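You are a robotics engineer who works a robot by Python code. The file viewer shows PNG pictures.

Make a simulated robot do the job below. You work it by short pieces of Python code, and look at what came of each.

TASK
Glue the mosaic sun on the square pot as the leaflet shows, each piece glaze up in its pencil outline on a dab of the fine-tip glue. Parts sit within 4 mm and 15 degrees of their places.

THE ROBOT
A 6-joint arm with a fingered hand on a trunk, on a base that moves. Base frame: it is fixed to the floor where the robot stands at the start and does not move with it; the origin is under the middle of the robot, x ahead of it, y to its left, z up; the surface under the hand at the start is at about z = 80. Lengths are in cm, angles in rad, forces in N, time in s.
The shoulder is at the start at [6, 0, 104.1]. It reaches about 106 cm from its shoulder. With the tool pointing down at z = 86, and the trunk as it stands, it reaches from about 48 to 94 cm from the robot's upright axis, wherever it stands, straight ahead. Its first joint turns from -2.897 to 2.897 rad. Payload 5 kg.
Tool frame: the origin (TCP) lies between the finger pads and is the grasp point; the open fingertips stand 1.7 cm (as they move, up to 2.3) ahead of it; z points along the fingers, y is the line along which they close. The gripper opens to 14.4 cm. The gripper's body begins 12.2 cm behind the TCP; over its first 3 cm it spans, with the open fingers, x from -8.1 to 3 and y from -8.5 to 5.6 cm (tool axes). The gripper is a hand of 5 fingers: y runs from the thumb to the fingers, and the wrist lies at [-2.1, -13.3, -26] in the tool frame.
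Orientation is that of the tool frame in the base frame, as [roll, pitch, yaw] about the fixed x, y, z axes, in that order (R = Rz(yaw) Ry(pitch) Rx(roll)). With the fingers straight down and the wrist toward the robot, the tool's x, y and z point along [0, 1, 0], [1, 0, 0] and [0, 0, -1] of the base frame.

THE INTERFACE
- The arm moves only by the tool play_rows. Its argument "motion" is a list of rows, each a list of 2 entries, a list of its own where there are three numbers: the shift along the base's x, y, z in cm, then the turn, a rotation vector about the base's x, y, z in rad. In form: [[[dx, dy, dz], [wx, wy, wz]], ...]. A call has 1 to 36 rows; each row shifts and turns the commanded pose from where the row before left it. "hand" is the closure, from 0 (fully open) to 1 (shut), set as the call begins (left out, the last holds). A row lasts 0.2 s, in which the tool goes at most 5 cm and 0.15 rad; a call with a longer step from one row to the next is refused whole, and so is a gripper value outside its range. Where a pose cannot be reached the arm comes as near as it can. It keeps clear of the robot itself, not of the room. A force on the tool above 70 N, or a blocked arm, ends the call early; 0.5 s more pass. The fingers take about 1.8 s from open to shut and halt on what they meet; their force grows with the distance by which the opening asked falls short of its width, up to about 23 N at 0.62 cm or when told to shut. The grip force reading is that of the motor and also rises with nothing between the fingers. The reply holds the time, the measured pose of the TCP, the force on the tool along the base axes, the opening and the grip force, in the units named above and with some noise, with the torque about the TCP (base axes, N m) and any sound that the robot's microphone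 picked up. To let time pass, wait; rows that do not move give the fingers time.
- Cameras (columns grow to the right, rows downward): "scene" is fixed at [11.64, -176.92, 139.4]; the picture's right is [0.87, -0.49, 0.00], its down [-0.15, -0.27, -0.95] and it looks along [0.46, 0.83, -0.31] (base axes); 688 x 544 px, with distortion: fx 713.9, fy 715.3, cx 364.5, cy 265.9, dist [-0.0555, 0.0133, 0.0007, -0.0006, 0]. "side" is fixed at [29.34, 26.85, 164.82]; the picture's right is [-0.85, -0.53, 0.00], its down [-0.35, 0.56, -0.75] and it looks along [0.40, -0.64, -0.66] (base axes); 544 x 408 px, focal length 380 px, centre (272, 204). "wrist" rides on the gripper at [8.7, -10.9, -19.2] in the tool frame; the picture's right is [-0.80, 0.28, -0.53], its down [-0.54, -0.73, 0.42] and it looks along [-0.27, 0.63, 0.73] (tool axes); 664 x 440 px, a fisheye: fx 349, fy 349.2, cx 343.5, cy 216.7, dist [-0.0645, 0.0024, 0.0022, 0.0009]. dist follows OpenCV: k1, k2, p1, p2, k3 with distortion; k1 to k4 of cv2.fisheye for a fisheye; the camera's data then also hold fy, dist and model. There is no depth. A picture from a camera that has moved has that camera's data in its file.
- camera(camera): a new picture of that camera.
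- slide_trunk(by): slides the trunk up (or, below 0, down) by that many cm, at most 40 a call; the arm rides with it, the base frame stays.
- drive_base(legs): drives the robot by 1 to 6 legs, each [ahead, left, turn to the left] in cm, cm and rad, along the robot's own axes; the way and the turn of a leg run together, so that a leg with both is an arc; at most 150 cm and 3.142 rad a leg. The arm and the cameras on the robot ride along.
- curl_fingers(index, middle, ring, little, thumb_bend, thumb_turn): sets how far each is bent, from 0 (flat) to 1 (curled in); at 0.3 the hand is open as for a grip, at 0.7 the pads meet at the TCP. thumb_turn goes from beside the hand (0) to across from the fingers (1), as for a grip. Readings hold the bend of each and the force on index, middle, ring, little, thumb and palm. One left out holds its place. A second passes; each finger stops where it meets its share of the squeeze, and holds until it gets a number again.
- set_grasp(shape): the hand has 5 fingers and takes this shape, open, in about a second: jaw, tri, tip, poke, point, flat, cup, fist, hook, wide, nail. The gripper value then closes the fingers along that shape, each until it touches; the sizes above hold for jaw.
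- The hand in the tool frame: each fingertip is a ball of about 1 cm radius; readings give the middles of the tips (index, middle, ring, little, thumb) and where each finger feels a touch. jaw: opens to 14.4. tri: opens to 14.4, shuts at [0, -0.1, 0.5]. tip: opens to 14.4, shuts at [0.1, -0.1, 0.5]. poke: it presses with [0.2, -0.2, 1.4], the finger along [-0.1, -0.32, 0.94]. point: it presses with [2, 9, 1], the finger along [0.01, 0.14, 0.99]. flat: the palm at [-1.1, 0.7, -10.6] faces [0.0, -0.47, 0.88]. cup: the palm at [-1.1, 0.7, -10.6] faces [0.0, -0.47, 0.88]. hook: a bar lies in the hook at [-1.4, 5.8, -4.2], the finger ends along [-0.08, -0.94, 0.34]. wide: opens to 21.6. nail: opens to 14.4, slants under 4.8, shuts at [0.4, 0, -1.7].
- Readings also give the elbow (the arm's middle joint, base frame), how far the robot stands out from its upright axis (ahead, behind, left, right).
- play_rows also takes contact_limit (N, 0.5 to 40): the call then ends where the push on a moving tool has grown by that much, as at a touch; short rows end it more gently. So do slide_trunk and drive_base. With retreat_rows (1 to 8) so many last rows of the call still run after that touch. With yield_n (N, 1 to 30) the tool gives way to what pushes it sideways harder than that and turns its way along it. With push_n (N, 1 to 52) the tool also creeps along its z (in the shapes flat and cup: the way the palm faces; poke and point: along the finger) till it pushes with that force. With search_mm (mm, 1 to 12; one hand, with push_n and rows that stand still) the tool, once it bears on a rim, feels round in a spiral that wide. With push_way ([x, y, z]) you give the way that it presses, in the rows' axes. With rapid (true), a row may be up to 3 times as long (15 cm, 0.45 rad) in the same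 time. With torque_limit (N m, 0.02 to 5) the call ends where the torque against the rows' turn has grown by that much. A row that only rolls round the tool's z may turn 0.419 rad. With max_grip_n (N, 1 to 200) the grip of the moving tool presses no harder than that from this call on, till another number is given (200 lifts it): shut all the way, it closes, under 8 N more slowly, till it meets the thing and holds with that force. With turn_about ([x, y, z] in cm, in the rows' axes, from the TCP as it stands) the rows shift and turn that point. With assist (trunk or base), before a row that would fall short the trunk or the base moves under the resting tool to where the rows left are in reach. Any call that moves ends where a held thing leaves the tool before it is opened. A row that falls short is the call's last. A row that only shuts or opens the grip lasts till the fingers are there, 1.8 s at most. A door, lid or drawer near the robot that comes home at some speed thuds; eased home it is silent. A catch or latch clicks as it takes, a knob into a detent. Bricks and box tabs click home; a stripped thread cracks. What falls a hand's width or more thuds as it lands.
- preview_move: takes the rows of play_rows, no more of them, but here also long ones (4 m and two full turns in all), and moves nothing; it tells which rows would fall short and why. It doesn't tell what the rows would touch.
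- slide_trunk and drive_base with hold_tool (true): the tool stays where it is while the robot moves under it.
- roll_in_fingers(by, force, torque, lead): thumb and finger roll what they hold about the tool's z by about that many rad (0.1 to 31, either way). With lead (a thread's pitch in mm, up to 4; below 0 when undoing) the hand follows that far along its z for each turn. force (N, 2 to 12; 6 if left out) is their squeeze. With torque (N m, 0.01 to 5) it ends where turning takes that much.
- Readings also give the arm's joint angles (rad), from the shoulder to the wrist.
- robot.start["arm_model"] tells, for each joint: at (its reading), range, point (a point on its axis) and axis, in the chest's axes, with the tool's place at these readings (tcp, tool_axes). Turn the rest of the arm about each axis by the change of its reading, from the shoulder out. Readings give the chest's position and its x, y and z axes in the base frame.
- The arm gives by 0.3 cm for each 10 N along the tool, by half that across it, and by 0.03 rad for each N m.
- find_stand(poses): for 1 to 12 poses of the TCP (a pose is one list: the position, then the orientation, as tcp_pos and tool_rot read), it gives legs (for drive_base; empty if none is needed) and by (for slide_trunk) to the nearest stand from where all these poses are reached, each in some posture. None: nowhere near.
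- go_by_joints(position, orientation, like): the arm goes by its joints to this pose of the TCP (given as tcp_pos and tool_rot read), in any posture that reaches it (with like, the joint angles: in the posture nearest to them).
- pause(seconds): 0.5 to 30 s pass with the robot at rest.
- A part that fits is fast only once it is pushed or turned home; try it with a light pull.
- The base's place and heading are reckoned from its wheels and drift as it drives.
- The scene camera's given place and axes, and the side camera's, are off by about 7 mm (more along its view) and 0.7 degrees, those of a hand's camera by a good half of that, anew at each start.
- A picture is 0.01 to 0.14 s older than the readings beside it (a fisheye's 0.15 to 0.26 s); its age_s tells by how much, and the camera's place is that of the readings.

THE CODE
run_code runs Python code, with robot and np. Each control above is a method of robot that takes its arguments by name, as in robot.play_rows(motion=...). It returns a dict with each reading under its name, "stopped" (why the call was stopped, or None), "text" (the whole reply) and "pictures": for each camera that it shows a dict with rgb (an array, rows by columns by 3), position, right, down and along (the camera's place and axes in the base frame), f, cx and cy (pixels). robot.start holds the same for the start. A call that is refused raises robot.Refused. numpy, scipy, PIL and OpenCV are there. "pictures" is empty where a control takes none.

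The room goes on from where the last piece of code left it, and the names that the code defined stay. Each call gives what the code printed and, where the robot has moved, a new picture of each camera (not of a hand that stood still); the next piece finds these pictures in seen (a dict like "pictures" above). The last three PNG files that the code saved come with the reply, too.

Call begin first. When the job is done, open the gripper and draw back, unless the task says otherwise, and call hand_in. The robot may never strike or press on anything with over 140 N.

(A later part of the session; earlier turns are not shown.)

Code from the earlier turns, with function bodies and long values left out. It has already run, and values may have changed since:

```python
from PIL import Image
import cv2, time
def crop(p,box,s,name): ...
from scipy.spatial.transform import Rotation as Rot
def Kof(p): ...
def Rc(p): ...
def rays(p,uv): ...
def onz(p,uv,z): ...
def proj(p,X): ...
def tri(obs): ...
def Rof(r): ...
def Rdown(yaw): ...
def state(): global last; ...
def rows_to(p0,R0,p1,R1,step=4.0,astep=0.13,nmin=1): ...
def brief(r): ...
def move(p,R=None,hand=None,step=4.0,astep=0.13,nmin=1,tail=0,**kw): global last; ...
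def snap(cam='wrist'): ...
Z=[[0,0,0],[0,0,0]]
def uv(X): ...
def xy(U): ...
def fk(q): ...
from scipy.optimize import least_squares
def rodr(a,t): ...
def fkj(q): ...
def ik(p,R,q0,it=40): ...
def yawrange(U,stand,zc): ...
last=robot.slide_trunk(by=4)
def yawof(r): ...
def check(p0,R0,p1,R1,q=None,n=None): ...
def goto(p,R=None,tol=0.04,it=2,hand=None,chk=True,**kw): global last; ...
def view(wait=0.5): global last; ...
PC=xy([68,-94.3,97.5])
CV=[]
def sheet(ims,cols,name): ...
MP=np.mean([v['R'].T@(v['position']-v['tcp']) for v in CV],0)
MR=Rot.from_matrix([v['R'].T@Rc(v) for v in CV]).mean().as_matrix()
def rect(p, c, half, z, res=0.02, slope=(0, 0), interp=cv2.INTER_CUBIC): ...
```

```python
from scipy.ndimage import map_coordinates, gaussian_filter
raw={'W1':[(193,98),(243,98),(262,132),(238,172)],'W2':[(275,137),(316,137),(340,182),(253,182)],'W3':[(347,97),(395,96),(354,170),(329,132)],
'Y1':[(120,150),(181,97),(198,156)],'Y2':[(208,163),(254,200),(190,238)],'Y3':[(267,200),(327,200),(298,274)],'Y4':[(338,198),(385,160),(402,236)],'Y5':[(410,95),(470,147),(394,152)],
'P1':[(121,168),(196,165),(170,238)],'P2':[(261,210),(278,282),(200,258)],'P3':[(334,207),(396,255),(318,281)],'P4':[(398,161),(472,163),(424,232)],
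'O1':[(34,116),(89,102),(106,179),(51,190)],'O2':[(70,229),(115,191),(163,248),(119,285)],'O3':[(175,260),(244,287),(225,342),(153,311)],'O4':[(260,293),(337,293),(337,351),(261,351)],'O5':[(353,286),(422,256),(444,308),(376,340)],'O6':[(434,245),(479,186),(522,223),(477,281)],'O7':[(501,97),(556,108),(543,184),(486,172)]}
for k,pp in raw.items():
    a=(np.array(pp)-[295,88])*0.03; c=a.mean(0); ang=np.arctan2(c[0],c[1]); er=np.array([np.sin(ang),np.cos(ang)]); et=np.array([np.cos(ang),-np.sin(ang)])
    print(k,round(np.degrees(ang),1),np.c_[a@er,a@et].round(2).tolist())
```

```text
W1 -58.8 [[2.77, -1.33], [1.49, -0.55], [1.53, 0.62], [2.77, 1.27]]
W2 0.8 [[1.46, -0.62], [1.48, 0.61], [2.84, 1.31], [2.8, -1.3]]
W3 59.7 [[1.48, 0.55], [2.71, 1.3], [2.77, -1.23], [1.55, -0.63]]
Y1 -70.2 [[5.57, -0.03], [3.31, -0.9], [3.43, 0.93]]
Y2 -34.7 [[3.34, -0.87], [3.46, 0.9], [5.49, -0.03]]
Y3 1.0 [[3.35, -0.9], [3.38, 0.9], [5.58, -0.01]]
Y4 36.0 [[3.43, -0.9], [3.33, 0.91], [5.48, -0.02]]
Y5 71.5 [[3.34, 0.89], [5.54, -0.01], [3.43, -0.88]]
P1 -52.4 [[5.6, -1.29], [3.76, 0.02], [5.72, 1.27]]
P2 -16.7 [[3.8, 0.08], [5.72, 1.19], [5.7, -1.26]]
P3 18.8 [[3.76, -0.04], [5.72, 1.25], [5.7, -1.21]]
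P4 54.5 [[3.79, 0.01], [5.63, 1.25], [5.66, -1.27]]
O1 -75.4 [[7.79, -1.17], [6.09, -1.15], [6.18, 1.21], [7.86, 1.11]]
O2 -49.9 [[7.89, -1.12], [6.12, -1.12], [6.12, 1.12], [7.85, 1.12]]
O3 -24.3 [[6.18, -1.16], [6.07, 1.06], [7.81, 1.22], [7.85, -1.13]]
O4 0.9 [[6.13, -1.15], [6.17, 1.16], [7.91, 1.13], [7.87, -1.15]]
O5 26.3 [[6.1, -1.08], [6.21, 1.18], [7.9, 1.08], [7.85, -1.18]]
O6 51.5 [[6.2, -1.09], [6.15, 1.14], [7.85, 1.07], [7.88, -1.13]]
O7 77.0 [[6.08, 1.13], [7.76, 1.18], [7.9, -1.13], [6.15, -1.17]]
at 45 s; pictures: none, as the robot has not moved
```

```python
def pattern(s):
    # local frame: origin circle centre, x=+u (away), y=+v (left); index 1 = leftmost
    rc,wa,w0,w1,wh0,wh1,ya,y0,y1,yh,pa,p0,p1,ph,oa,o0,o1,oh=s
    out={}
    def put(name,ang,rt):
        er=np.array([-np.cos(ang),-np.sin(ang)]); et=np.array([np.sin(ang),-np.cos(ang)])
        out[name]=np.array([r*er+t*et for r,t in rt])
    t=np.arange(24)*2*np.pi/24; out['R']=rc*np.c_[np.cos(t),np.sin(t)]
    for i in range(3): put(f'W{i+1}',(i-1)*wa,[(w0,-wh0),(w1,-wh1),(w1,wh1),(w0,wh0)])
    for i in range(5): put(f'Y{i+1}',(i-2)*ya,[(y0,-yh),(y1,0),(y0,yh)])
    for i in range(4): put(f'P{i+1}',(i-1.5)*pa,[(p0,0),(p1,-ph),(p1,ph)])
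    for i in range(7): put(f'O{i+1}',(i-3)*oa,[(o0,-oh),(o1,-oh),(o1,oh),(o0,oh)])
    return out
s0=np.array([1.14,np.radians(59.3),1.49,2.78,0.6,1.29,np.radians(35.4),3.38,5.53,0.9,np.radians(35.6),3.78,5.69,1.25,np.radians(25.4),6.14,7.86,1.14])
def samples(pat,names=None,fr=(0.25,0.4,0.6,0.75)):
    Pp=[];N=[];L=[]
    for k,a in pat.items():
        if names is not None and k not in names: continue
        b=np.roll(a,-1,0); d=b-a; n=np.c_[d[:,1],-d[:,0]]/np.linalg.norm(d,axis=1)[:,None]
        for f in ((0.5,) if k=='R' else fr):
            Pp.append(a+f*d);N.append(n);L+= [k]*len(a)
    return np.vstack(Pp),np.vstack(N),L
def p2w(Q,pose,h=0):
    # pose: u,v,z,phi,su,sv
    c,s=np.cos(pose[3]),np.sin(pose[3]); Q=np.array(Q,float).reshape(-1,2)
    U=np.c_[c*Q[:,0]-s*Q[:,1],s*Q[:,0]+c*Q[:,1]]
    return xy(np.c_[U+pose[:2],pose[2]+h+U@np.array(pose[4:6])])
def ridge(v):
    g=v['rgb'].astype(float).mean(2); return np.clip(1-gaussian_filter(g,0.6)/np.maximum(gaussian_filter(g,2.5),1),-0.05,0.25)
def coarse(v,pose,pat,rng=2.0,names=None):
    Q,N,L=samples(pat,names); Rg=ridge(v); best=[]
    for st,rg,c in ((0.08,rng,None),(0.02,0.1,1)):
        c0=np.zeros(2) if c is None else bb
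        g=np.arange(-rg,rg+1e-6,st); sc=[]
        DD=np.array([(a,b) for a in g for b in g])+c0
        X=p2w((Q[None]+DD[:,None]).reshape(-1,2),pose); px=proj(v,X)
        sc=map_coordinates(Rg,[px[:,1],px[:,0]],order=1).reshape(len(DD),-1).mean(1)
        bb=DD[sc.argmax()]
    return bb,sc.max()
def edgepts(v,pose,pat,off=(0,0),w=0.12,names=None):
    Q,N,L=samples(pat,names); Rg=ridge(v); t=np.linspace(-w,w,13); T=np.c_[-N[:,1],N[:,0]]
    prof=0
    for a in (-0.1,-0.05,0,0.05,0.1):
        px=proj(v,p2w((Q[:,None]+off+t[None,:,None]*N[:,None]+a*T[:,None]).reshape(-1,2),pose))
        prof=prof+map_coordinates(Rg,[px[:,1],px[:,0]],order=1).reshape(len(Q),-1)/5
    wt=np.clip(prof-0.5*prof.max(1)[:,None],0,None); d=(wt*t).sum(1)/np.maximum(wt.sum(1),1e-9)
    ok=(prof.max(1)>0.025)&(prof.max(1)<0.22)&(prof.argmax(1)>0)&(prof.argmax(1)<12)
    return proj(v,p2w(Q+off+d[:,None]*N,pose)),ok
pose0=np.array([70.9,-94.9,97.5,0.015,0,0]); pat=pattern(s0)
EP=[]
for v in CV:
    off,sc=coarse(v,pose0,pat); px,ok=edgepts(v,pose0,pat,off); EP.append((px,ok)); print(off,round(sc,3),ok.mean())
def camfix(v,m,mode):
    o=dict(v)
    if mode=='cam': Rt=Rc(v)@MR.T; pos=v['position']+Rt@m[:3]; Rn=Rc(v)@Rot.from_rotvec(m[3:6]).as_matrix()
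    else: pos=v['tcp']+v['R']@(MP+m[:3]); Rn=v['R']@MR@Rot.from_rotvec(m[3:6]).as_matrix()
    o['position']=pos; o['right'],o['down'],o['along']=Rn.T
    return o
def toplane(v,px,pose):
    d=uv(rays(v,px)); o=uv(v['position']); n=np.array([-pose[4],-pose[5],1]); t=((pose[:3]-o)@n)/(d@n); U=(o+d*t[:,None])[:,:2]-pose[:2]
    c,s=np.cos(pose[3]),np.sin(pose[3]); return np.c_[c*U[:,0]+s*U[:,1],-s*U[:,0]+c*U[:,1]]
def fit(mode,x0,per=False):
    def f(x):
        s=x[:18];pose=x[18:24];m=x[24:30];Q,N,L=samples(pattern(s));r=[]
        for i,(v,(px,ok)) in enumerate(zip(CV,EP)):
            q=toplane(camfix(v,m,mode),px[ok],pose)
            if per: q=q-x[30+2*i:32+2*i]
            r.append(((q-Q[ok])*N[ok]).sum(1))
        r.append(m[:3]*0.05); r.append(m[3:]*2)
        if per: r.append(x[30:]*0.5)
        return np.concatenate(r)
    o=least_squares(f,x0,loss='soft_l1',f_scale=0.04); return o.x,np.sqrt(np.mean(o.fun**2))
for mode in ('cam','tcp'):
    x,rms=fit(mode,np.r_[s0,pose0,np.zeros(6)]); print(mode,rms,x[18:])
    x,rms=fit(mode,np.r_[x,np.zeros(18)],True); print(mode,rms,x[:18],x[18:30],x[30:].reshape(-1,2).T)
```

```text
[-0.04  0.26] 0.079 0.9965753424657534
[ 0.22 -0.04] 0.104 0.958904109589041
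[-0.1  -0.12] 0.109 0.952054794520548
[ 0.2 -0.2] 0.062 0.9623287671232876
[ 0.04 -0.66] 0.097 0.9657534246575342
[-0.12 -1.02] 0.062 0.9486301369863014
[-0.2  -0.98] 0.086 0.952054794520548
[-0.52 -0.88] 0.088 0.9623287671232876
[ 0.1  -0.68] 0.089 1.0
cam 0.05514508943870965 [ 70.212 -95.091 108.936   0.023  -0.005   0.002  -0.232   0.354 -10.102  -0.008  -0.     -0.013]
cam 0.014925002930399663 [1.057 1.049 1.38  2.634 0.556 1.263 0.627 3.198 5.368 0.883 0.629 3.624 5.43  1.197 0.445 5.893 7.505 1.095] [ 70.276 -95.116  98.675   0.026  -0.      0.001  -0.376   0.095  -0.081   0.     -0.002  -0.011] [[ 0.02   0.046 -0.134 -0.003 -0.02  -0.039  0.016  0.031  0.024]
 [ 0.029 -0.039  0.049  0.099  0.005 -0.195 -0.093  0.071 -0.02 ]]
tcp 0.05947955912548252 [ 70.095 -95.012  93.126   0.022  -0.001   0.002  -0.363   0.243   5.91   -0.004  -0.     -0.008]
tcp 0.015013488154214214 [1.035 1.048 1.353 2.581 0.545 1.237 0.626 3.133 5.258 0.865 0.629 3.55  5.32  1.172 0.445 5.773 7.353 1.073] [ 70.077 -94.997  99.056   0.02    0.002   0.002  -0.374   0.193   0.066  -0.003   0.001  -0.005] [[ 0.01  -0.059  0.009  0.035  0.041  0.012 -0.046 -0.001 -0.011]
 [ 0.018 -0.044  0.022 -0.045  0.018  0.086 -0.204  0.01   0.03 ]]
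at 45 s; pictures: none, as the robot has not moved
```

```python
XC=x.copy()
R=Rdown(np.radians(-45)); 
goto(xy([60,-95,103]),R,hand=0.87); brief(last)
last=robot.pause(seconds=1.0); print(last['text'])
goto(xy([60,-95,100.5]),R); brief(last)
last=robot.play_rows(motion=[[[0,0,-0.15],[0,0,0]]]*30,contact_limit=2.0); print(last['text'])
last=robot.pause(seconds=1.0); print(last['text'])
```

```text
t 48.3 p [ 70.95 -86.75 103.08] rot [-3.14  0.    0.79] F [-0.1, 0.4, 0.0] w 1.89 gf 0.0 stop None
clock: 49.3
tcp_pos: [70.94, -86.76, 103.07]
tool_rot: [-3.14, 0.0, 0.79]
force: [0.2, 0.5, -0.2]
mean force: [0.14, 0.1, 0.04]
ft_torque: [-0.01, 0.0, -0.01]
width: 1.89
finger_force: 0.1
shape: nail
bend: [0.73, 0.93, 0.95, 0.96, 0.5, 1.0]
finger forces: [0.0, 0.0, 0.1, 0.1, 0.0, 0.1]
fingertips: [[0.41, 2.03, -1.64], [-1.22, -0.56, -6.7], [-3.5, -1.04, -7.89], [-5.19, -1.21, -8.81], [0.32, -2.06, -1.82]]
joint angles: [0.829, 0.168, 0.0, 1.822, -0.236, 0.592, -0.023]
elbow: [30.14, -53.42, 142.37]
trunk travel left (down, up): [-49.0, 10.0]
robot x, y, heading: [17.29, -47.83, 0.119]
stands out: [55.1, 31.9, 31.9, 53.2]
chest position: [17.1, -47.82, 108.05]
chest axes: [[0.9931, 0.1173, -0.0006], [-0.1173, 0.9931, 0.0007], [0.0006, -0.0006, 1.0]]
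t 51.1 p [ 70.86 -87.05 100.37] rot [-3.134  0.003  0.793] F [-0.1, 0.3, 0.0] w 1.89 gf 0.0 stop None
clock: 54.9
tcp_pos: [70.86, -87.2, 98.4]
tool_rot: [-3.134, 0.001, 0.793]
force: [0.0, 0.9, 0.9]
ft_torque: [0.03, -0.05, -0.04]
width: 1.93
finger_force: 0.1
shape: nail
bend: [0.73, 0.93, 0.95, 0.96, 0.5, 1.0]
finger forces: [1.2, 0.0, 0.0, 0.0, 0.0, 0.1]
fingertips: [[0.41, 2.03, -1.64], [-1.22, -0.56, -6.7], [-3.5, -1.04, -7.89], [-5.19, -1.21, -8.81], [0.32, -2.06, -1.82]]
touch: [[0.92, 1.33, -0.55], -, -, -, -]
joint angles: [0.834, 0.223, 0.0, 1.873, -0.213, 0.473, 0.016]
elbow: [31.65, -54.9, 141.68]
joints allow a turn about the tool's z of: [0.0, 0.0]
trunk travel left (down, up): [-49.0, 10.0]
robot x, y, heading: [17.29, -47.83, 0.119]
stands out: [55.0, 31.9, 31.9, 53.6]
chest position: [17.1, -47.82, 108.05]
chest axes: [[0.9931, 0.1173, -0.0006], [-0.1173, 0.9931, 0.0007], [0.0006, -0.0006, 1.0]]
stopped in row 17: the force on the tool changed by as much as was asked; the commanded pose now lies on the row's line, as far along as the tool got
clock: 55.9
tcp_pos: [70.85, -87.19, 98.42]
tool_rot: [-3.137, -0.001, 0.792]
force: [0.1, 0.4, 0.9]
mean force: [-0.02, 0.1, 1.73]
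ft_torque: [0.03, 0.0, -0.04]
width: 1.93
finger_force: 0.1
shape: nail
bend: [0.73, 0.93, 0.95, 0.96, 0.5, 1.0]
finger forces: [1.4, 0.0, 0.0, 0.0, 0.1, 0.0]
fingertips: [[0.41, 2.03, -1.64], [-1.22, -0.56, -6.7], [-3.5, -1.04, -7.89], [-5.19, -1.21, -8.81], [0.32, -2.06, -1.82]]
touch: [[0.84, 1.41, -0.5], -, -, -, -]
joint angles: [0.834, 0.222, 0.0, 1.873, -0.213, 0.473, 0.016]
elbow: [31.65, -54.9, 141.68]
trunk travel left (down, up): [-49.0, 10.0]
robot x, y, heading: [17.29, -47.83, 0.119]
stands out: [55.0, 31.9, 31.9, 53.5]
chest position: [17.1, -47.81, 108.05]
chest axes: [[0.9931, 0.1173, -0.0005], [-0.1173, 0.9931, 0.0006], [0.0006, -0.0006, 1.0]]
at 56 s; pictures: scene, wrist, side
```

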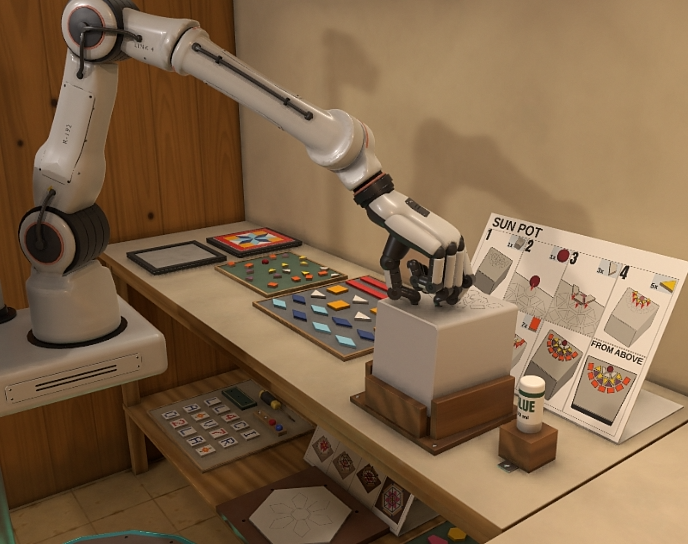

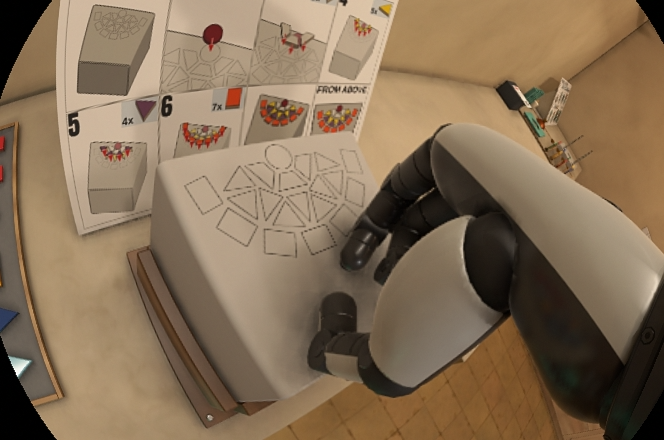

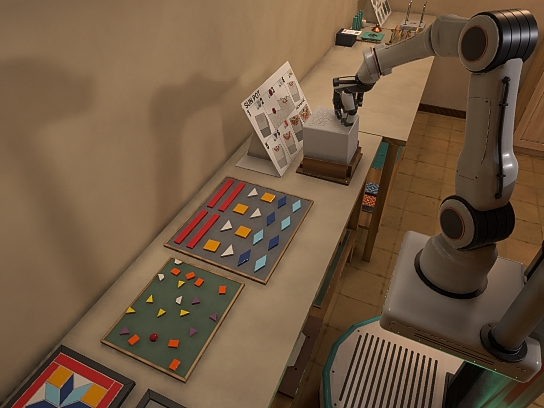

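```python
ZP=98.92
VT=view(0.5)
last=robot.play_rows(motion=[[[0,0,0.5],[0,0,0]]]*4); brief(last)
TV=[]
def step(d,w=(0,0,0),n=1,tail=1,**kw):
    global last
    last=robot.play_rows(motion=[[(np.array(d,float)/n).tolist(),(np.array(w,float)/n).tolist()]]*n+[Z]*tail,**kw); return last
v=view(); TV.append(v); p0=v['tcp'].copy(); cum=np.zeros(3)
for d in [(0.1,0,0)]*3+[(-0.1,0,0)]*3+[(0,0.1,0)]*3+[(0,-0.1,0)]*3+[(0,0,0.1)]*3+[(0,0,-0.1)]*6:
    step(d); a=np.array(last['tcp_pos']); v=view(); TV.append(v); cum+=d
    print(cum,'err',a-p0-cum,v['tcp']-p0-cum,'cam',v['position']-TV[0]['position']-cum,np.array(last['tool_rot']),v['q'])
```

```text
t 57.4 p [ 70.89 -87.26 100.29] rot [-3.133  0.003  0.792] F [-0.3, -0.8, 0.4] w 1.88 gf 0.0 stop None
[0.1 0.  0. ] err [0.06 0.21 0.11] [0.07 0.21 0.11] cam [-0.04  0.14  0.05] [-3.135  0.001  0.792] [0.833, 0.204, 0.0, 1.843, -0.222, 0.529, -0.005]
[0.2 0.  0. ] err [-0.04  0.21  0.11] [-0.04  0.21  0.11] cam [-0.14  0.14  0.05] [-3.135  0.001  0.792] [0.833, 0.204, 0.0, 1.843, -0.222, 0.529, -0.005]
[0.3 0.  0. ] err [-0.06  0.1   0.11] [-0.07  0.1   0.11] cam [-0.02  0.15  0.06] [-3.136  0.     0.793] [0.831, 0.206, 0.0, 1.84, -0.225, 0.531, -0.002]
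[0.2 0.  0. ] err [0.03 0.11 0.11] [0.03 0.1  0.11] cam [0.08 0.15 0.06] [-3.136  0.     0.793] [0.831, 0.206, 0.0, 1.84, -0.225, 0.531, -0.002]
[0.1 0.  0. ] err [-0.04  0.05  0.06] [-0.04  0.05  0.05] cam [0.06 0.2  0.08] [-3.136  0.     0.793] [0.833, 0.204, 0.0, 1.845, -0.223, 0.527, -0.003]
[0. 0. 0.] err [-0.01 -0.02  0.09] [-0.   -0.03  0.08] cam [-0.02  0.04  0.03] [-3.135  0.     0.793] [0.834, 0.201, 0.0, 1.847, -0.218, 0.527, -0.009]
[0.  0.1 0. ] err [0.1  0.02 0.1 ] [0.1  0.04 0.1 ] cam [-0.08 -0.03 -0.03] [-3.134  0.001  0.793] [0.833, 0.201, 0.0, 1.848, -0.222, 0.527, -0.005]
[0.  0.2 0. ] err [0.09 0.03 0.01] [0.09 0.03 0.02] cam [0.09 0.24 0.02] [-3.136 -0.001  0.792] [0.831, 0.199, 0.0, 1.852, -0.223, 0.525, 0.0]
[0.  0.3 0. ] err [-0.08  0.1   0.11] [-0.1   0.09  0.14] cam [-0.15  0.17  0.05] [-3.136 -0.001  0.792] [0.831, 0.195, 0.0, 1.857, -0.225, 0.525, 0.002]
[0.  0.2 0. ] err [0.06 0.13 0.  ] [ 0.06  0.13 -0.01] cam [-0.    0.19  0.11] [-3.136 -0.001  0.792] [0.831, 0.197, 0.0, 1.854, -0.225, 0.525, 0.002]
[0.  0.1 0. ] err [0.02 0.16 0.06] [0.02 0.16 0.06] cam [-0.01  0.17  0.1 ] [-3.136 -0.001  0.792] [0.833, 0.199, 0.0, 1.85, -0.222, 0.527, -0.003]
[0. 0. 0.] err [-0.    0.14  0.11] [-0.    0.14  0.11] cam [-0.06  0.16  0.17] [-3.136 -0.001  0.792] [0.833, 0.201, 0.0, 1.847, -0.222, 0.529, -0.003]
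[0.  0.  0.1] err [-0.02  0.13  0.02] [-0.04  0.11  0.04] cam [-0.1   0.13  0.1 ] [-3.136 -0.001  0.792] [0.834, 0.199, 0.0, 1.847, -0.222, 0.529, -0.007]
[0.  0.  0.2] err [0.01 0.06 0.1 ] [0.01 0.06 0.1 ] cam [0.14 0.2  0.05] [-3.134  0.     0.792] [0.833, 0.197, 0.0, 1.847, -0.223, 0.532, -0.007]
[0.  0.  0.3] err [0.1  0.13 0.1 ] [0.1  0.12 0.1 ] cam [-0.01  0.12  0.15] [-3.134  0.     0.792] [0.833, 0.195, 0.0, 1.845, -0.222, 0.536, -0.009]
[0.  0.  0.2] err [0.14 0.05 0.04] [0.13 0.05 0.05] cam [0.06 0.12 0.16] [-3.134  0.     0.792] [0.833, 0.199, 0.0, 1.843, -0.222, 0.534, -0.009]
[0.  0.  0.1] err [0.09 0.13 0.2 ] [0.09 0.14 0.2 ] cam [-0.04  0.18  0.22] [-3.134  0.     0.792] [0.834, 0.201, 0.0, 1.845, -0.222, 0.532, -0.009]
[0. 0. 0.] err [ 0.09 -0.03  0.07] [ 0.09 -0.03  0.07] cam [-0.04  0.04  0.05] [-3.134  0.     0.792] [0.834, 0.202, 0.0, 1.847, -0.22, 0.527, -0.007]
[ 0.   0.  -0.1] err [-0.07  0.05 -0.02] [-0.07  0.05 -0.02] cam [-0.01  0.08  0.05] [-3.134  0.     0.792] [0.834, 0.202, 0.0, 1.848, -0.218, 0.525, -0.007]
[ 0.   0.  -0.2] err [0.07 0.1  0.04] [0.07 0.1  0.04] cam [0.01 0.2  0.07] [-3.135  0.001  0.793] [0.833, 0.202, 0.0, 1.85, -0.222, 0.522, -0.003]
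[ 0.   0.  -0.3] err [ 0.14  0.03 -0.05] [ 0.14  0.03 -0.03] cam [0.13 0.13 0.11] [-3.135  0.001  0.793] [0.833, 0.206, 0.0, 1.848, -0.22, 0.522, -0.002]
at 80 s; pictures: scene, wrist, side
```

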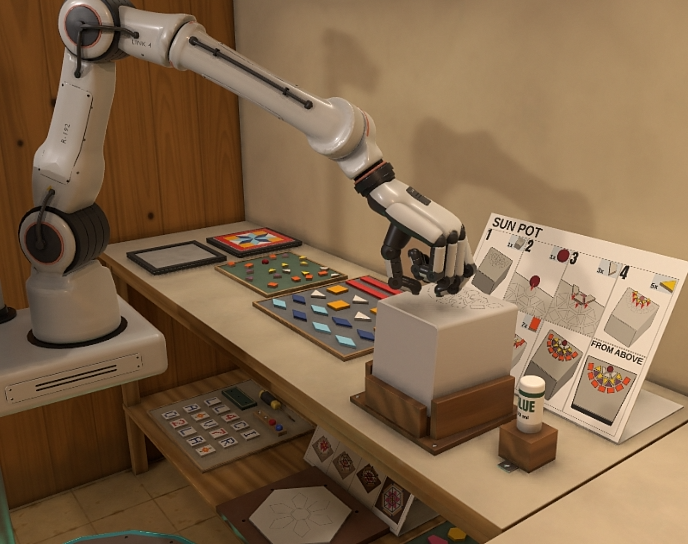

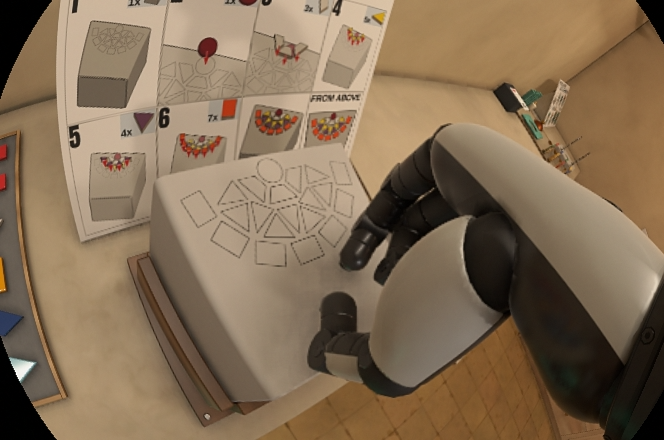

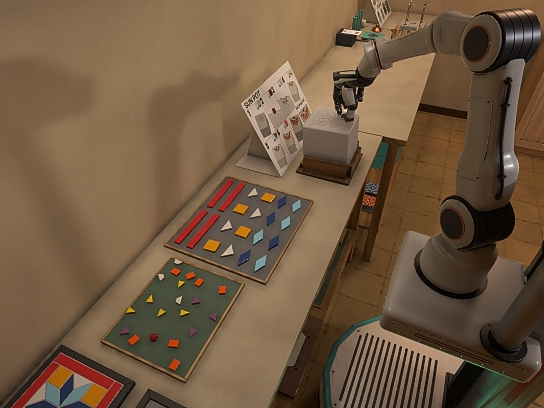

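```python
SP=XC[:18].copy(); POT=XC[18:24].copy(); MM=XC[24:30].copy()
# tie the fit to the touched height
dz=ZP-POT[2]; POT[2]=ZP; MM[2]-=dz; POT[4:]=0
pat=pattern(SP)
def cam_from(v,tcp=None,R=None):
    o=dict(v); 
    if tcp is not None: o['tcp']=tcp; o['R']=R
    return camfix(o,MM,'tcp')
def locate(v,names=None,rng=0.6,verbose=False,sr=0.004,sp=0.25):
    c=cam_from(v); off,sc=coarse(c,POT,pat,rng,names); px,ok=edgepts(c,POT,pat,off,names=names)
    Q,N,L=samples(pat,names)
    def mk(x): return cam_from(v,v['tcp']+x[:3],Rot.from_rotvec(x[3:]).as_matrix()@v['R'])
    def f(x):
        q=toplane(mk(x),px[ok],POT); return np.r_[((q-Q[ok])*N[ok]).sum(1)/0.025,x[:3]/sp,x[3:]/sr]
    o=least_squares(f,np.zeros(6),loss='soft_l1'); c=mk(o.x); c['dx']=o.x; c['rms']=np.sqrt(np.mean(o.fun[:-6]**2))*0.025; c['n']=ok.sum()
    return c
ds=[(0,0,0)]+[(0.1,0,0)]*3+[(-0.1,0,0)]*3+[(0,0.1,0)]*3+[(0,-0.1,0)]*3+[(0,0,0.1)]*3+[(0,0,-0.1)]*6
cum=np.zeros(3);c0=None
for d,v in zip(ds,TV):
    c=locate(v); cum=cum+d
    if c0 is None: c0=c
    print(cum,'vis',c['tcp']-c0['tcp'],'err',c['tcp']-c0['tcp']-cum,'vis-read',c['dx'],round(c['rms'],3))
c=locate(VT); print(c['tcp'],c['dx'])
for v in CV: c=locate(v); print(c['dx'],c['rms'])
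```

```text
[0. 0. 0.] vis [0. 0. 0.] err [0. 0. 0.] vis-read [ 0.057 -0.002  0.135 -0.002  0.001 -0.001] 0.015
[0.1 0.  0. ] vis [ 0.119  0.027 -0.026] err [ 0.019  0.027 -0.026] vis-read [ 0.006 -0.185 -0.    -0.002 -0.001 -0.002] 0.014
[0.2 0.  0. ] vis [ 0.117  0.028 -0.023] err [-0.083  0.028 -0.023] vis-read [ 0.015 -0.184  0.002 -0.002 -0.001 -0.002] 0.014
[0.3 0.  0. ] vis [0.234 0.044 0.018] err [-0.066  0.044  0.018] vis-read [ 0.062 -0.058  0.043 -0.001  0.003 -0.001] 0.015
[0.2 0.  0. ] vis [0.234 0.044 0.02 ] err [0.034 0.044 0.02 ] vis-read [ 0.061 -0.058  0.046 -0.001  0.003 -0.001] 0.015
[0.1 0.  0. ] vis [ 0.099  0.064 -0.057] err [-0.001  0.064 -0.057] vis-read [ 0.096  0.012  0.028 -0.001  0.    -0.001] 0.015
[0. 0. 0.] vis [-0.05   0.008 -0.046] err [-0.05   0.008 -0.046] vis-read [ 0.007  0.037  0.009 -0.002  0.    -0.001] 0.016
[0.  0.1 0. ] vis [-0.01   0.123  0.004] err [-0.01   0.023  0.004] vis-read [-0.053 -0.019  0.039 -0.001  0.001 -0.002] 0.015
[0.  0.2 0. ] vis [-0.002  0.248 -0.122] err [-0.002  0.048 -0.122] vis-read [-0.035  0.016 -0.007 -0.003  0.001 -0.001] 0.015
[0.  0.3 0. ] vis [-0.088  0.351 -0.067] err [-0.088  0.051 -0.067] vis-read [ 0.069 -0.041 -0.071 -0.002  0.003 -0.001] 0.015
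[0.  0.2 0. ] vis [-0.018  0.288 -0.068] err [-0.018  0.088 -0.068] vis-read [-0.021 -0.044  0.077 -0.003  0.001 -0.001] 0.015
[0.  0.1 0. ] vis [-0.036  0.185 -0.015] err [-0.036  0.085 -0.015] vis-read [ 0.001 -0.077  0.06  -0.003  0.001 -0.001] 0.014
[0. 0. 0.] vis [0.026 0.116 0.016] err [0.026 0.116 0.016] vis-read [ 0.083 -0.026  0.041 -0.002  0.002 -0.   ] 0.016
[0.  0.  0.1] vis [-0.01   0.102  0.033] err [-0.01   0.102 -0.067] vis-read [ 0.088 -0.01   0.028 -0.003  0.002 -0.001] 0.015
[0.  0.  0.2] vis [-0.005  0.151  0.171] err [-0.005  0.151 -0.029] vis-read [ 0.042  0.089  0.007 -0.004 -0.    -0.001] 0.013
[0.  0.  0.3] vis [-0.033  0.14   0.319] err [-0.033  0.14   0.019] vis-read [-0.076  0.018  0.055 -0.003  0.001 -0.001] 0.015
[0.  0.  0.2] vis [0.034 0.07  0.222] err [0.034 0.07  0.022] vis-read [-0.038  0.018  0.107 -0.002  0.    -0.001] 0.016
[0.  0.  0.1] vis [0.013 0.055 0.141] err [0.013 0.055 0.041] vis-read [-0.02  -0.087 -0.023 -0.003  0.    -0.   ] 0.014
[0. 0. 0.] vis [-0.009  0.045 -0.058] err [-0.009  0.045 -0.058] vis-read [-0.042  0.073  0.007 -0.003 -0.001 -0.001] 0.015
[ 0.   0.  -0.1] vis [-0.02   0.026 -0.138] err [-0.02   0.026 -0.038] vis-read [ 0.107 -0.026  0.118 -0.004  0.001 -0.001] 0.014
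[ 0.   0.  -0.2] vis [ 0.008  0.103 -0.218] err [ 0.008  0.103 -0.018] vis-read [-0.005  0.001  0.077 -0.003  0.001 -0.003] 0.016
[ 0.   0.  -0.3] vis [ 0.072  0.036 -0.296] err [0.072 0.036 0.004] vis-read [-0.011  0.004  0.17  -0.002  0.    -0.002] 0.014
[ 70.884 -87.209  98.423] [ 0.034 -0.019  0.003 -0.003  0.001 -0.002]
[ 0.003 -0.004  0.016 -0.001 -0.     0.001] 0.010914242801551503
[ 0.049  0.056  0.042 -0.001  0.003  0.   ] 0.012614200776320287
[-0.008 -0.017  0.008 -0.003  0.    -0.001] 0.013039415129976624
[ 0.027  0.033 -0.066 -0.002  0.003 -0.001] 0.01763763498360697
[-0.044 -0.002  0.016 -0.002  0.    -0.002] 0.013346270694714897
[-0.006 -0.037  0.051 -0.003  0.001  0.002] 0.01731448670577009
[ 0.024  0.171 -0.042 -0.002  0.004  0.001] 0.012916929071462142
[-0.009 -0.004 -0.018 -0.003 -0.001  0.001] 0.013521756999393298
[ 0.034 -0.003  0.097 -0.001  0.003 -0.   ] 0.011015269832345813
at 80 s; pictures: none, as the robot has not moved
```

```python
GV=[]
goto(xy([60,-95,104]),Rdown(np.radians(-45)),it=0)
goto(xy([54,-108,104]),Rdown(np.radians(-45)),it=0); GV.append(view())
goto(xy([53,-116,103]),Rdown(np.radians(-25)),it=0); GV.append(view())
goto(xy([53,-116,96]),Rdown(np.radians(-25)),it=0); GV.append(view())
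goto(xy([53,-116,104]),Rdown(np.radians(-25)),it=0)
goto(xy([56,-114,104]),Rdown(np.radians(-90)),it=0); GV.append(view())
def zoom(v,X,half=50,s=5):
    px=proj(v,X)[0]; x0,y0=int(px[0]-half),int(px[1]-half)
    im=Image.fromarray(v['rgb']).crop((x0,y0,x0+2*half,y0+2*half)).resize((2*half*s,2*half*s),Image.BICUBIC)
    return np.array(im),(x0,y0)
zs=[zoom(cam_from(v),xy([63.2,-115,88]),65,5) for v in GV]; print([z[1] for z in zs])
sheet([z[0] for z in zs],2,'a.png')
```

```text
[(208, 167), (177, 166), (201, 140), (134, 221)]
at 90 s; pictures: scene, wrist, side, a.png
```

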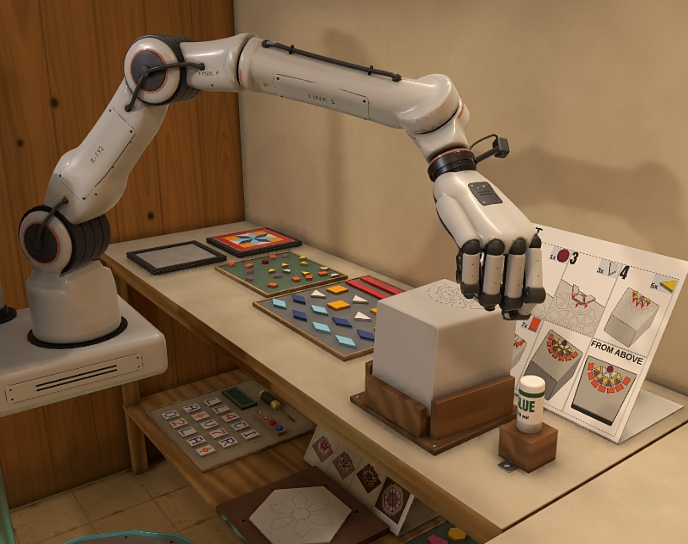

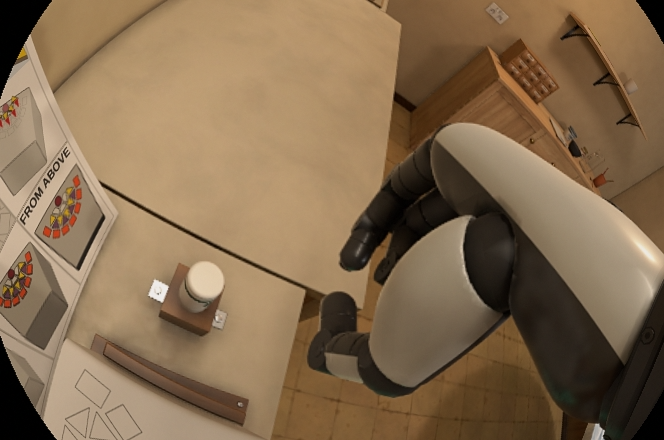

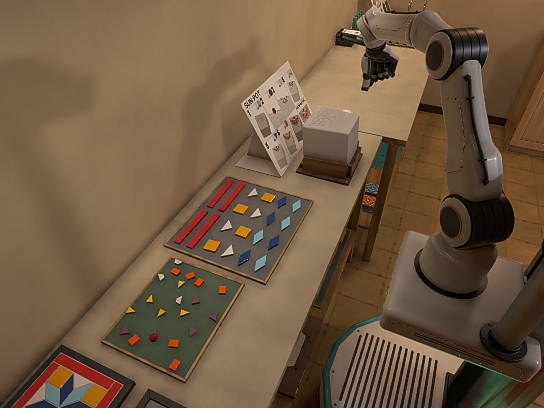

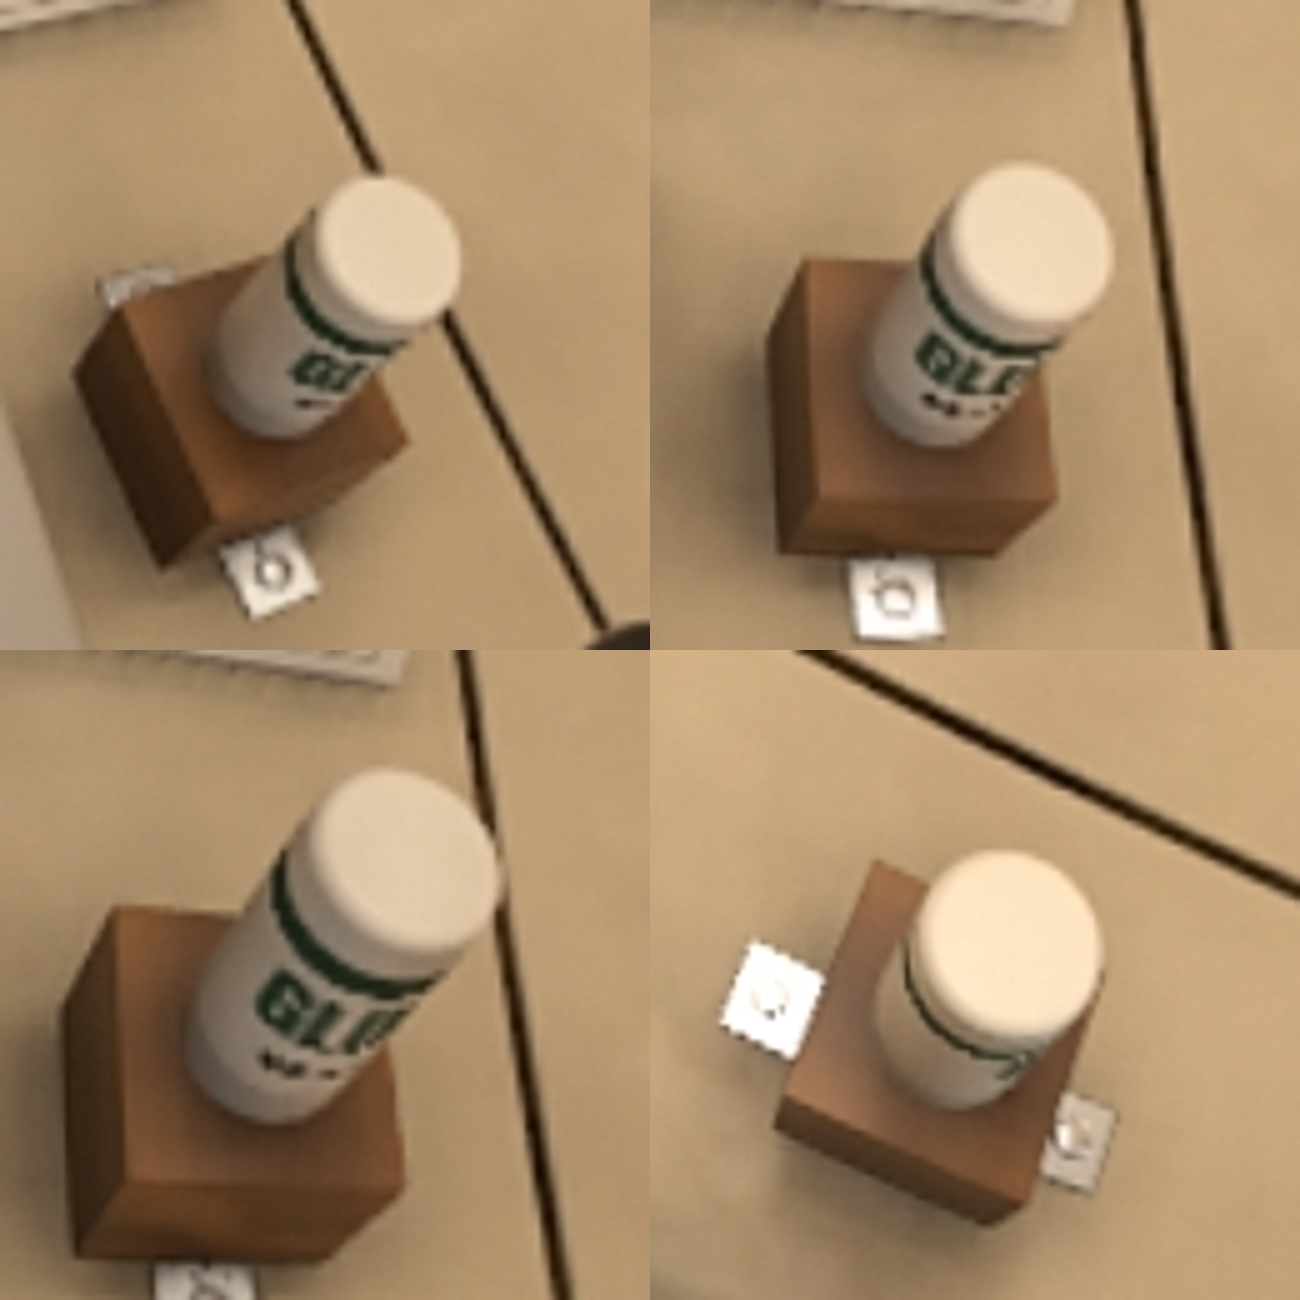

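```python
G=[cam_from(v) for v in GV]
def zp(i,p): return np.array(zs[i][1])+ (np.array(p)%650)/5-0.5
for name,ob in {'top':[(0,(388,250)),(1,(1031,243)),(2,(404,861)),(3,(1009,947))],
 'blk FL top':[(0,(217,521)),(1,(819,498)),(2,(128,1183)),(3,(1030,1201))],
 'blk FR top':[(0,(409,439)),(1,(1057,498)),(2,(405,1188))],
 'blk BL top':[(0,(126,306)),(1,(808,260)),(2,(117,906)),(3,(787,1096))],
 'blk FL bot':[(0,(163,570)),(1,(779,552)),(2,(76,1257)),(3,(988,1225))]}.items():
    X,e=tri([(G[i],zp(i,p)) for i,p in ob]); print(name,uv(X),e)
goto(xy([58,-95,106]),Rdown(np.radians(-45)),it=0)
goto(xy([62,-50,106]),Rdown(np.radians(0)),it=0)
last=robot.slide_trunk(by=-10); brief(last)
TRV=[]
goto(xy([76,-30,96]),Rdown(np.radians(10)),it=0); TRV.append(view()); print(last['joint angles'])
```

```text
top [  63.235 -114.585   92.352] [array([0.4, 1. ]), array([-0.6, -0.2]), array([-0.6, -0.7]), array([ 0.1, -1.2])]
blk FL top [  60.214 -111.766   84.706] [array([0.6, 0.7]), array([-0.1,  0.1]), array([-0.2, -0.7]), array([-0.5, -0.2])]
blk FR top [  60.628 -117.959   84.164] [array([-0.3,  0.6]), array([ 0.4, -0.2]), array([ 0.1, -0.4])]
blk BL top [  66.011 -111.612   84.989] [array([-0. ,  0.4]), array([-0.5, -0.2]), array([-0.5, -0.3]), array([ 0.5, -1.1])]
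blk FL bot [  60.273 -111.744   79.992] [array([0. , 0.5]), array([0.2, 0.1]), array([-0.7, -0.6]), array([ 0.2, -0.6])]
t 96.3 p [ 67.56 -42.23  96.33] rot [-3.136 -0.003  1.567] F [0.7, -0.2, 0.4] w 1.87 gf 0.2 stop None
[-0.353, 0.141, 0.0, 1.785, -0.492, 0.712, 0.305]
at 99 s; pictures: scene, wrist, side
```

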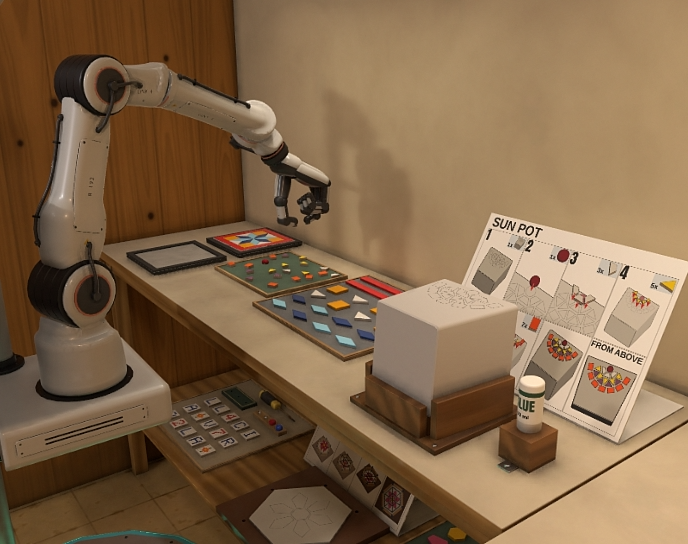

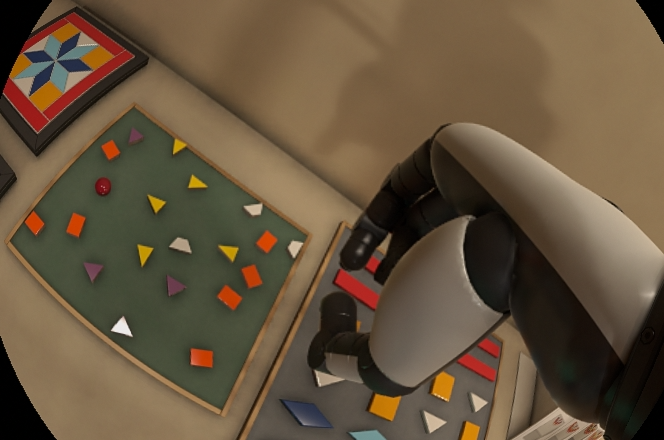

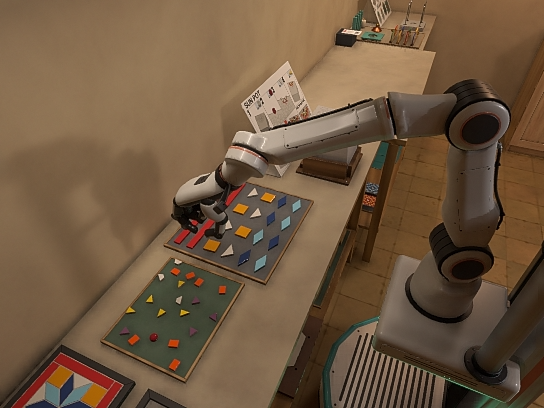

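```python
for U,yaw in [((74,-32,86),10),((86,-32,86),10),((86,-22,86),10),((85,-12,86),15),((74,-13,86),15),((74,-23,86),15),((80,-20,86),60),((80,-12,86),80)]:
    goto(xy(U),Rdown(np.radians(yaw)),it=0); TRV.append(view()); print(last['joint angles'],last['chest position'])
sheet([rect(cam_from(v),(77.5,-17),(14,16.5),80.6,0.055) for v in TRV],3,'a.png')
```

```text
[-0.321, 0.171, 0.0, 2.007, -0.559, 0.424, 0.538] [17.04, -47.81, 98.03]
[-0.262, 0.469, 0.0, 1.585, -0.421, 0.541, 0.274] [17.09, -47.8, 98.03]
[-0.419, 0.55, 0.0, 1.463, -0.579, 0.635, 0.489] [17.09, -47.77, 98.03]
[-0.548, 0.649, 0.0, 1.307, -0.606, 0.717, 0.492] [17.02, -47.72, 98.02]
[-0.641, 0.391, 0.0, 1.702, -0.749, 0.627, 0.768] [16.99, -47.73, 98.02]
[-0.473, 0.262, 0.0, 1.885, -0.618, 0.485, 0.602] [16.98, -47.76, 98.02]
[-0.304, 0.508, 0.0, 1.531, 0.431, 0.752, -1.239] [17.02, -47.76, 98.02]
[-0.379, 0.693, 0.0, 1.232, 0.368, 1.045, -1.517] [17.03, -47.73, 98.02]
at 113 s; pictures: scene, wrist, side, a.png
```

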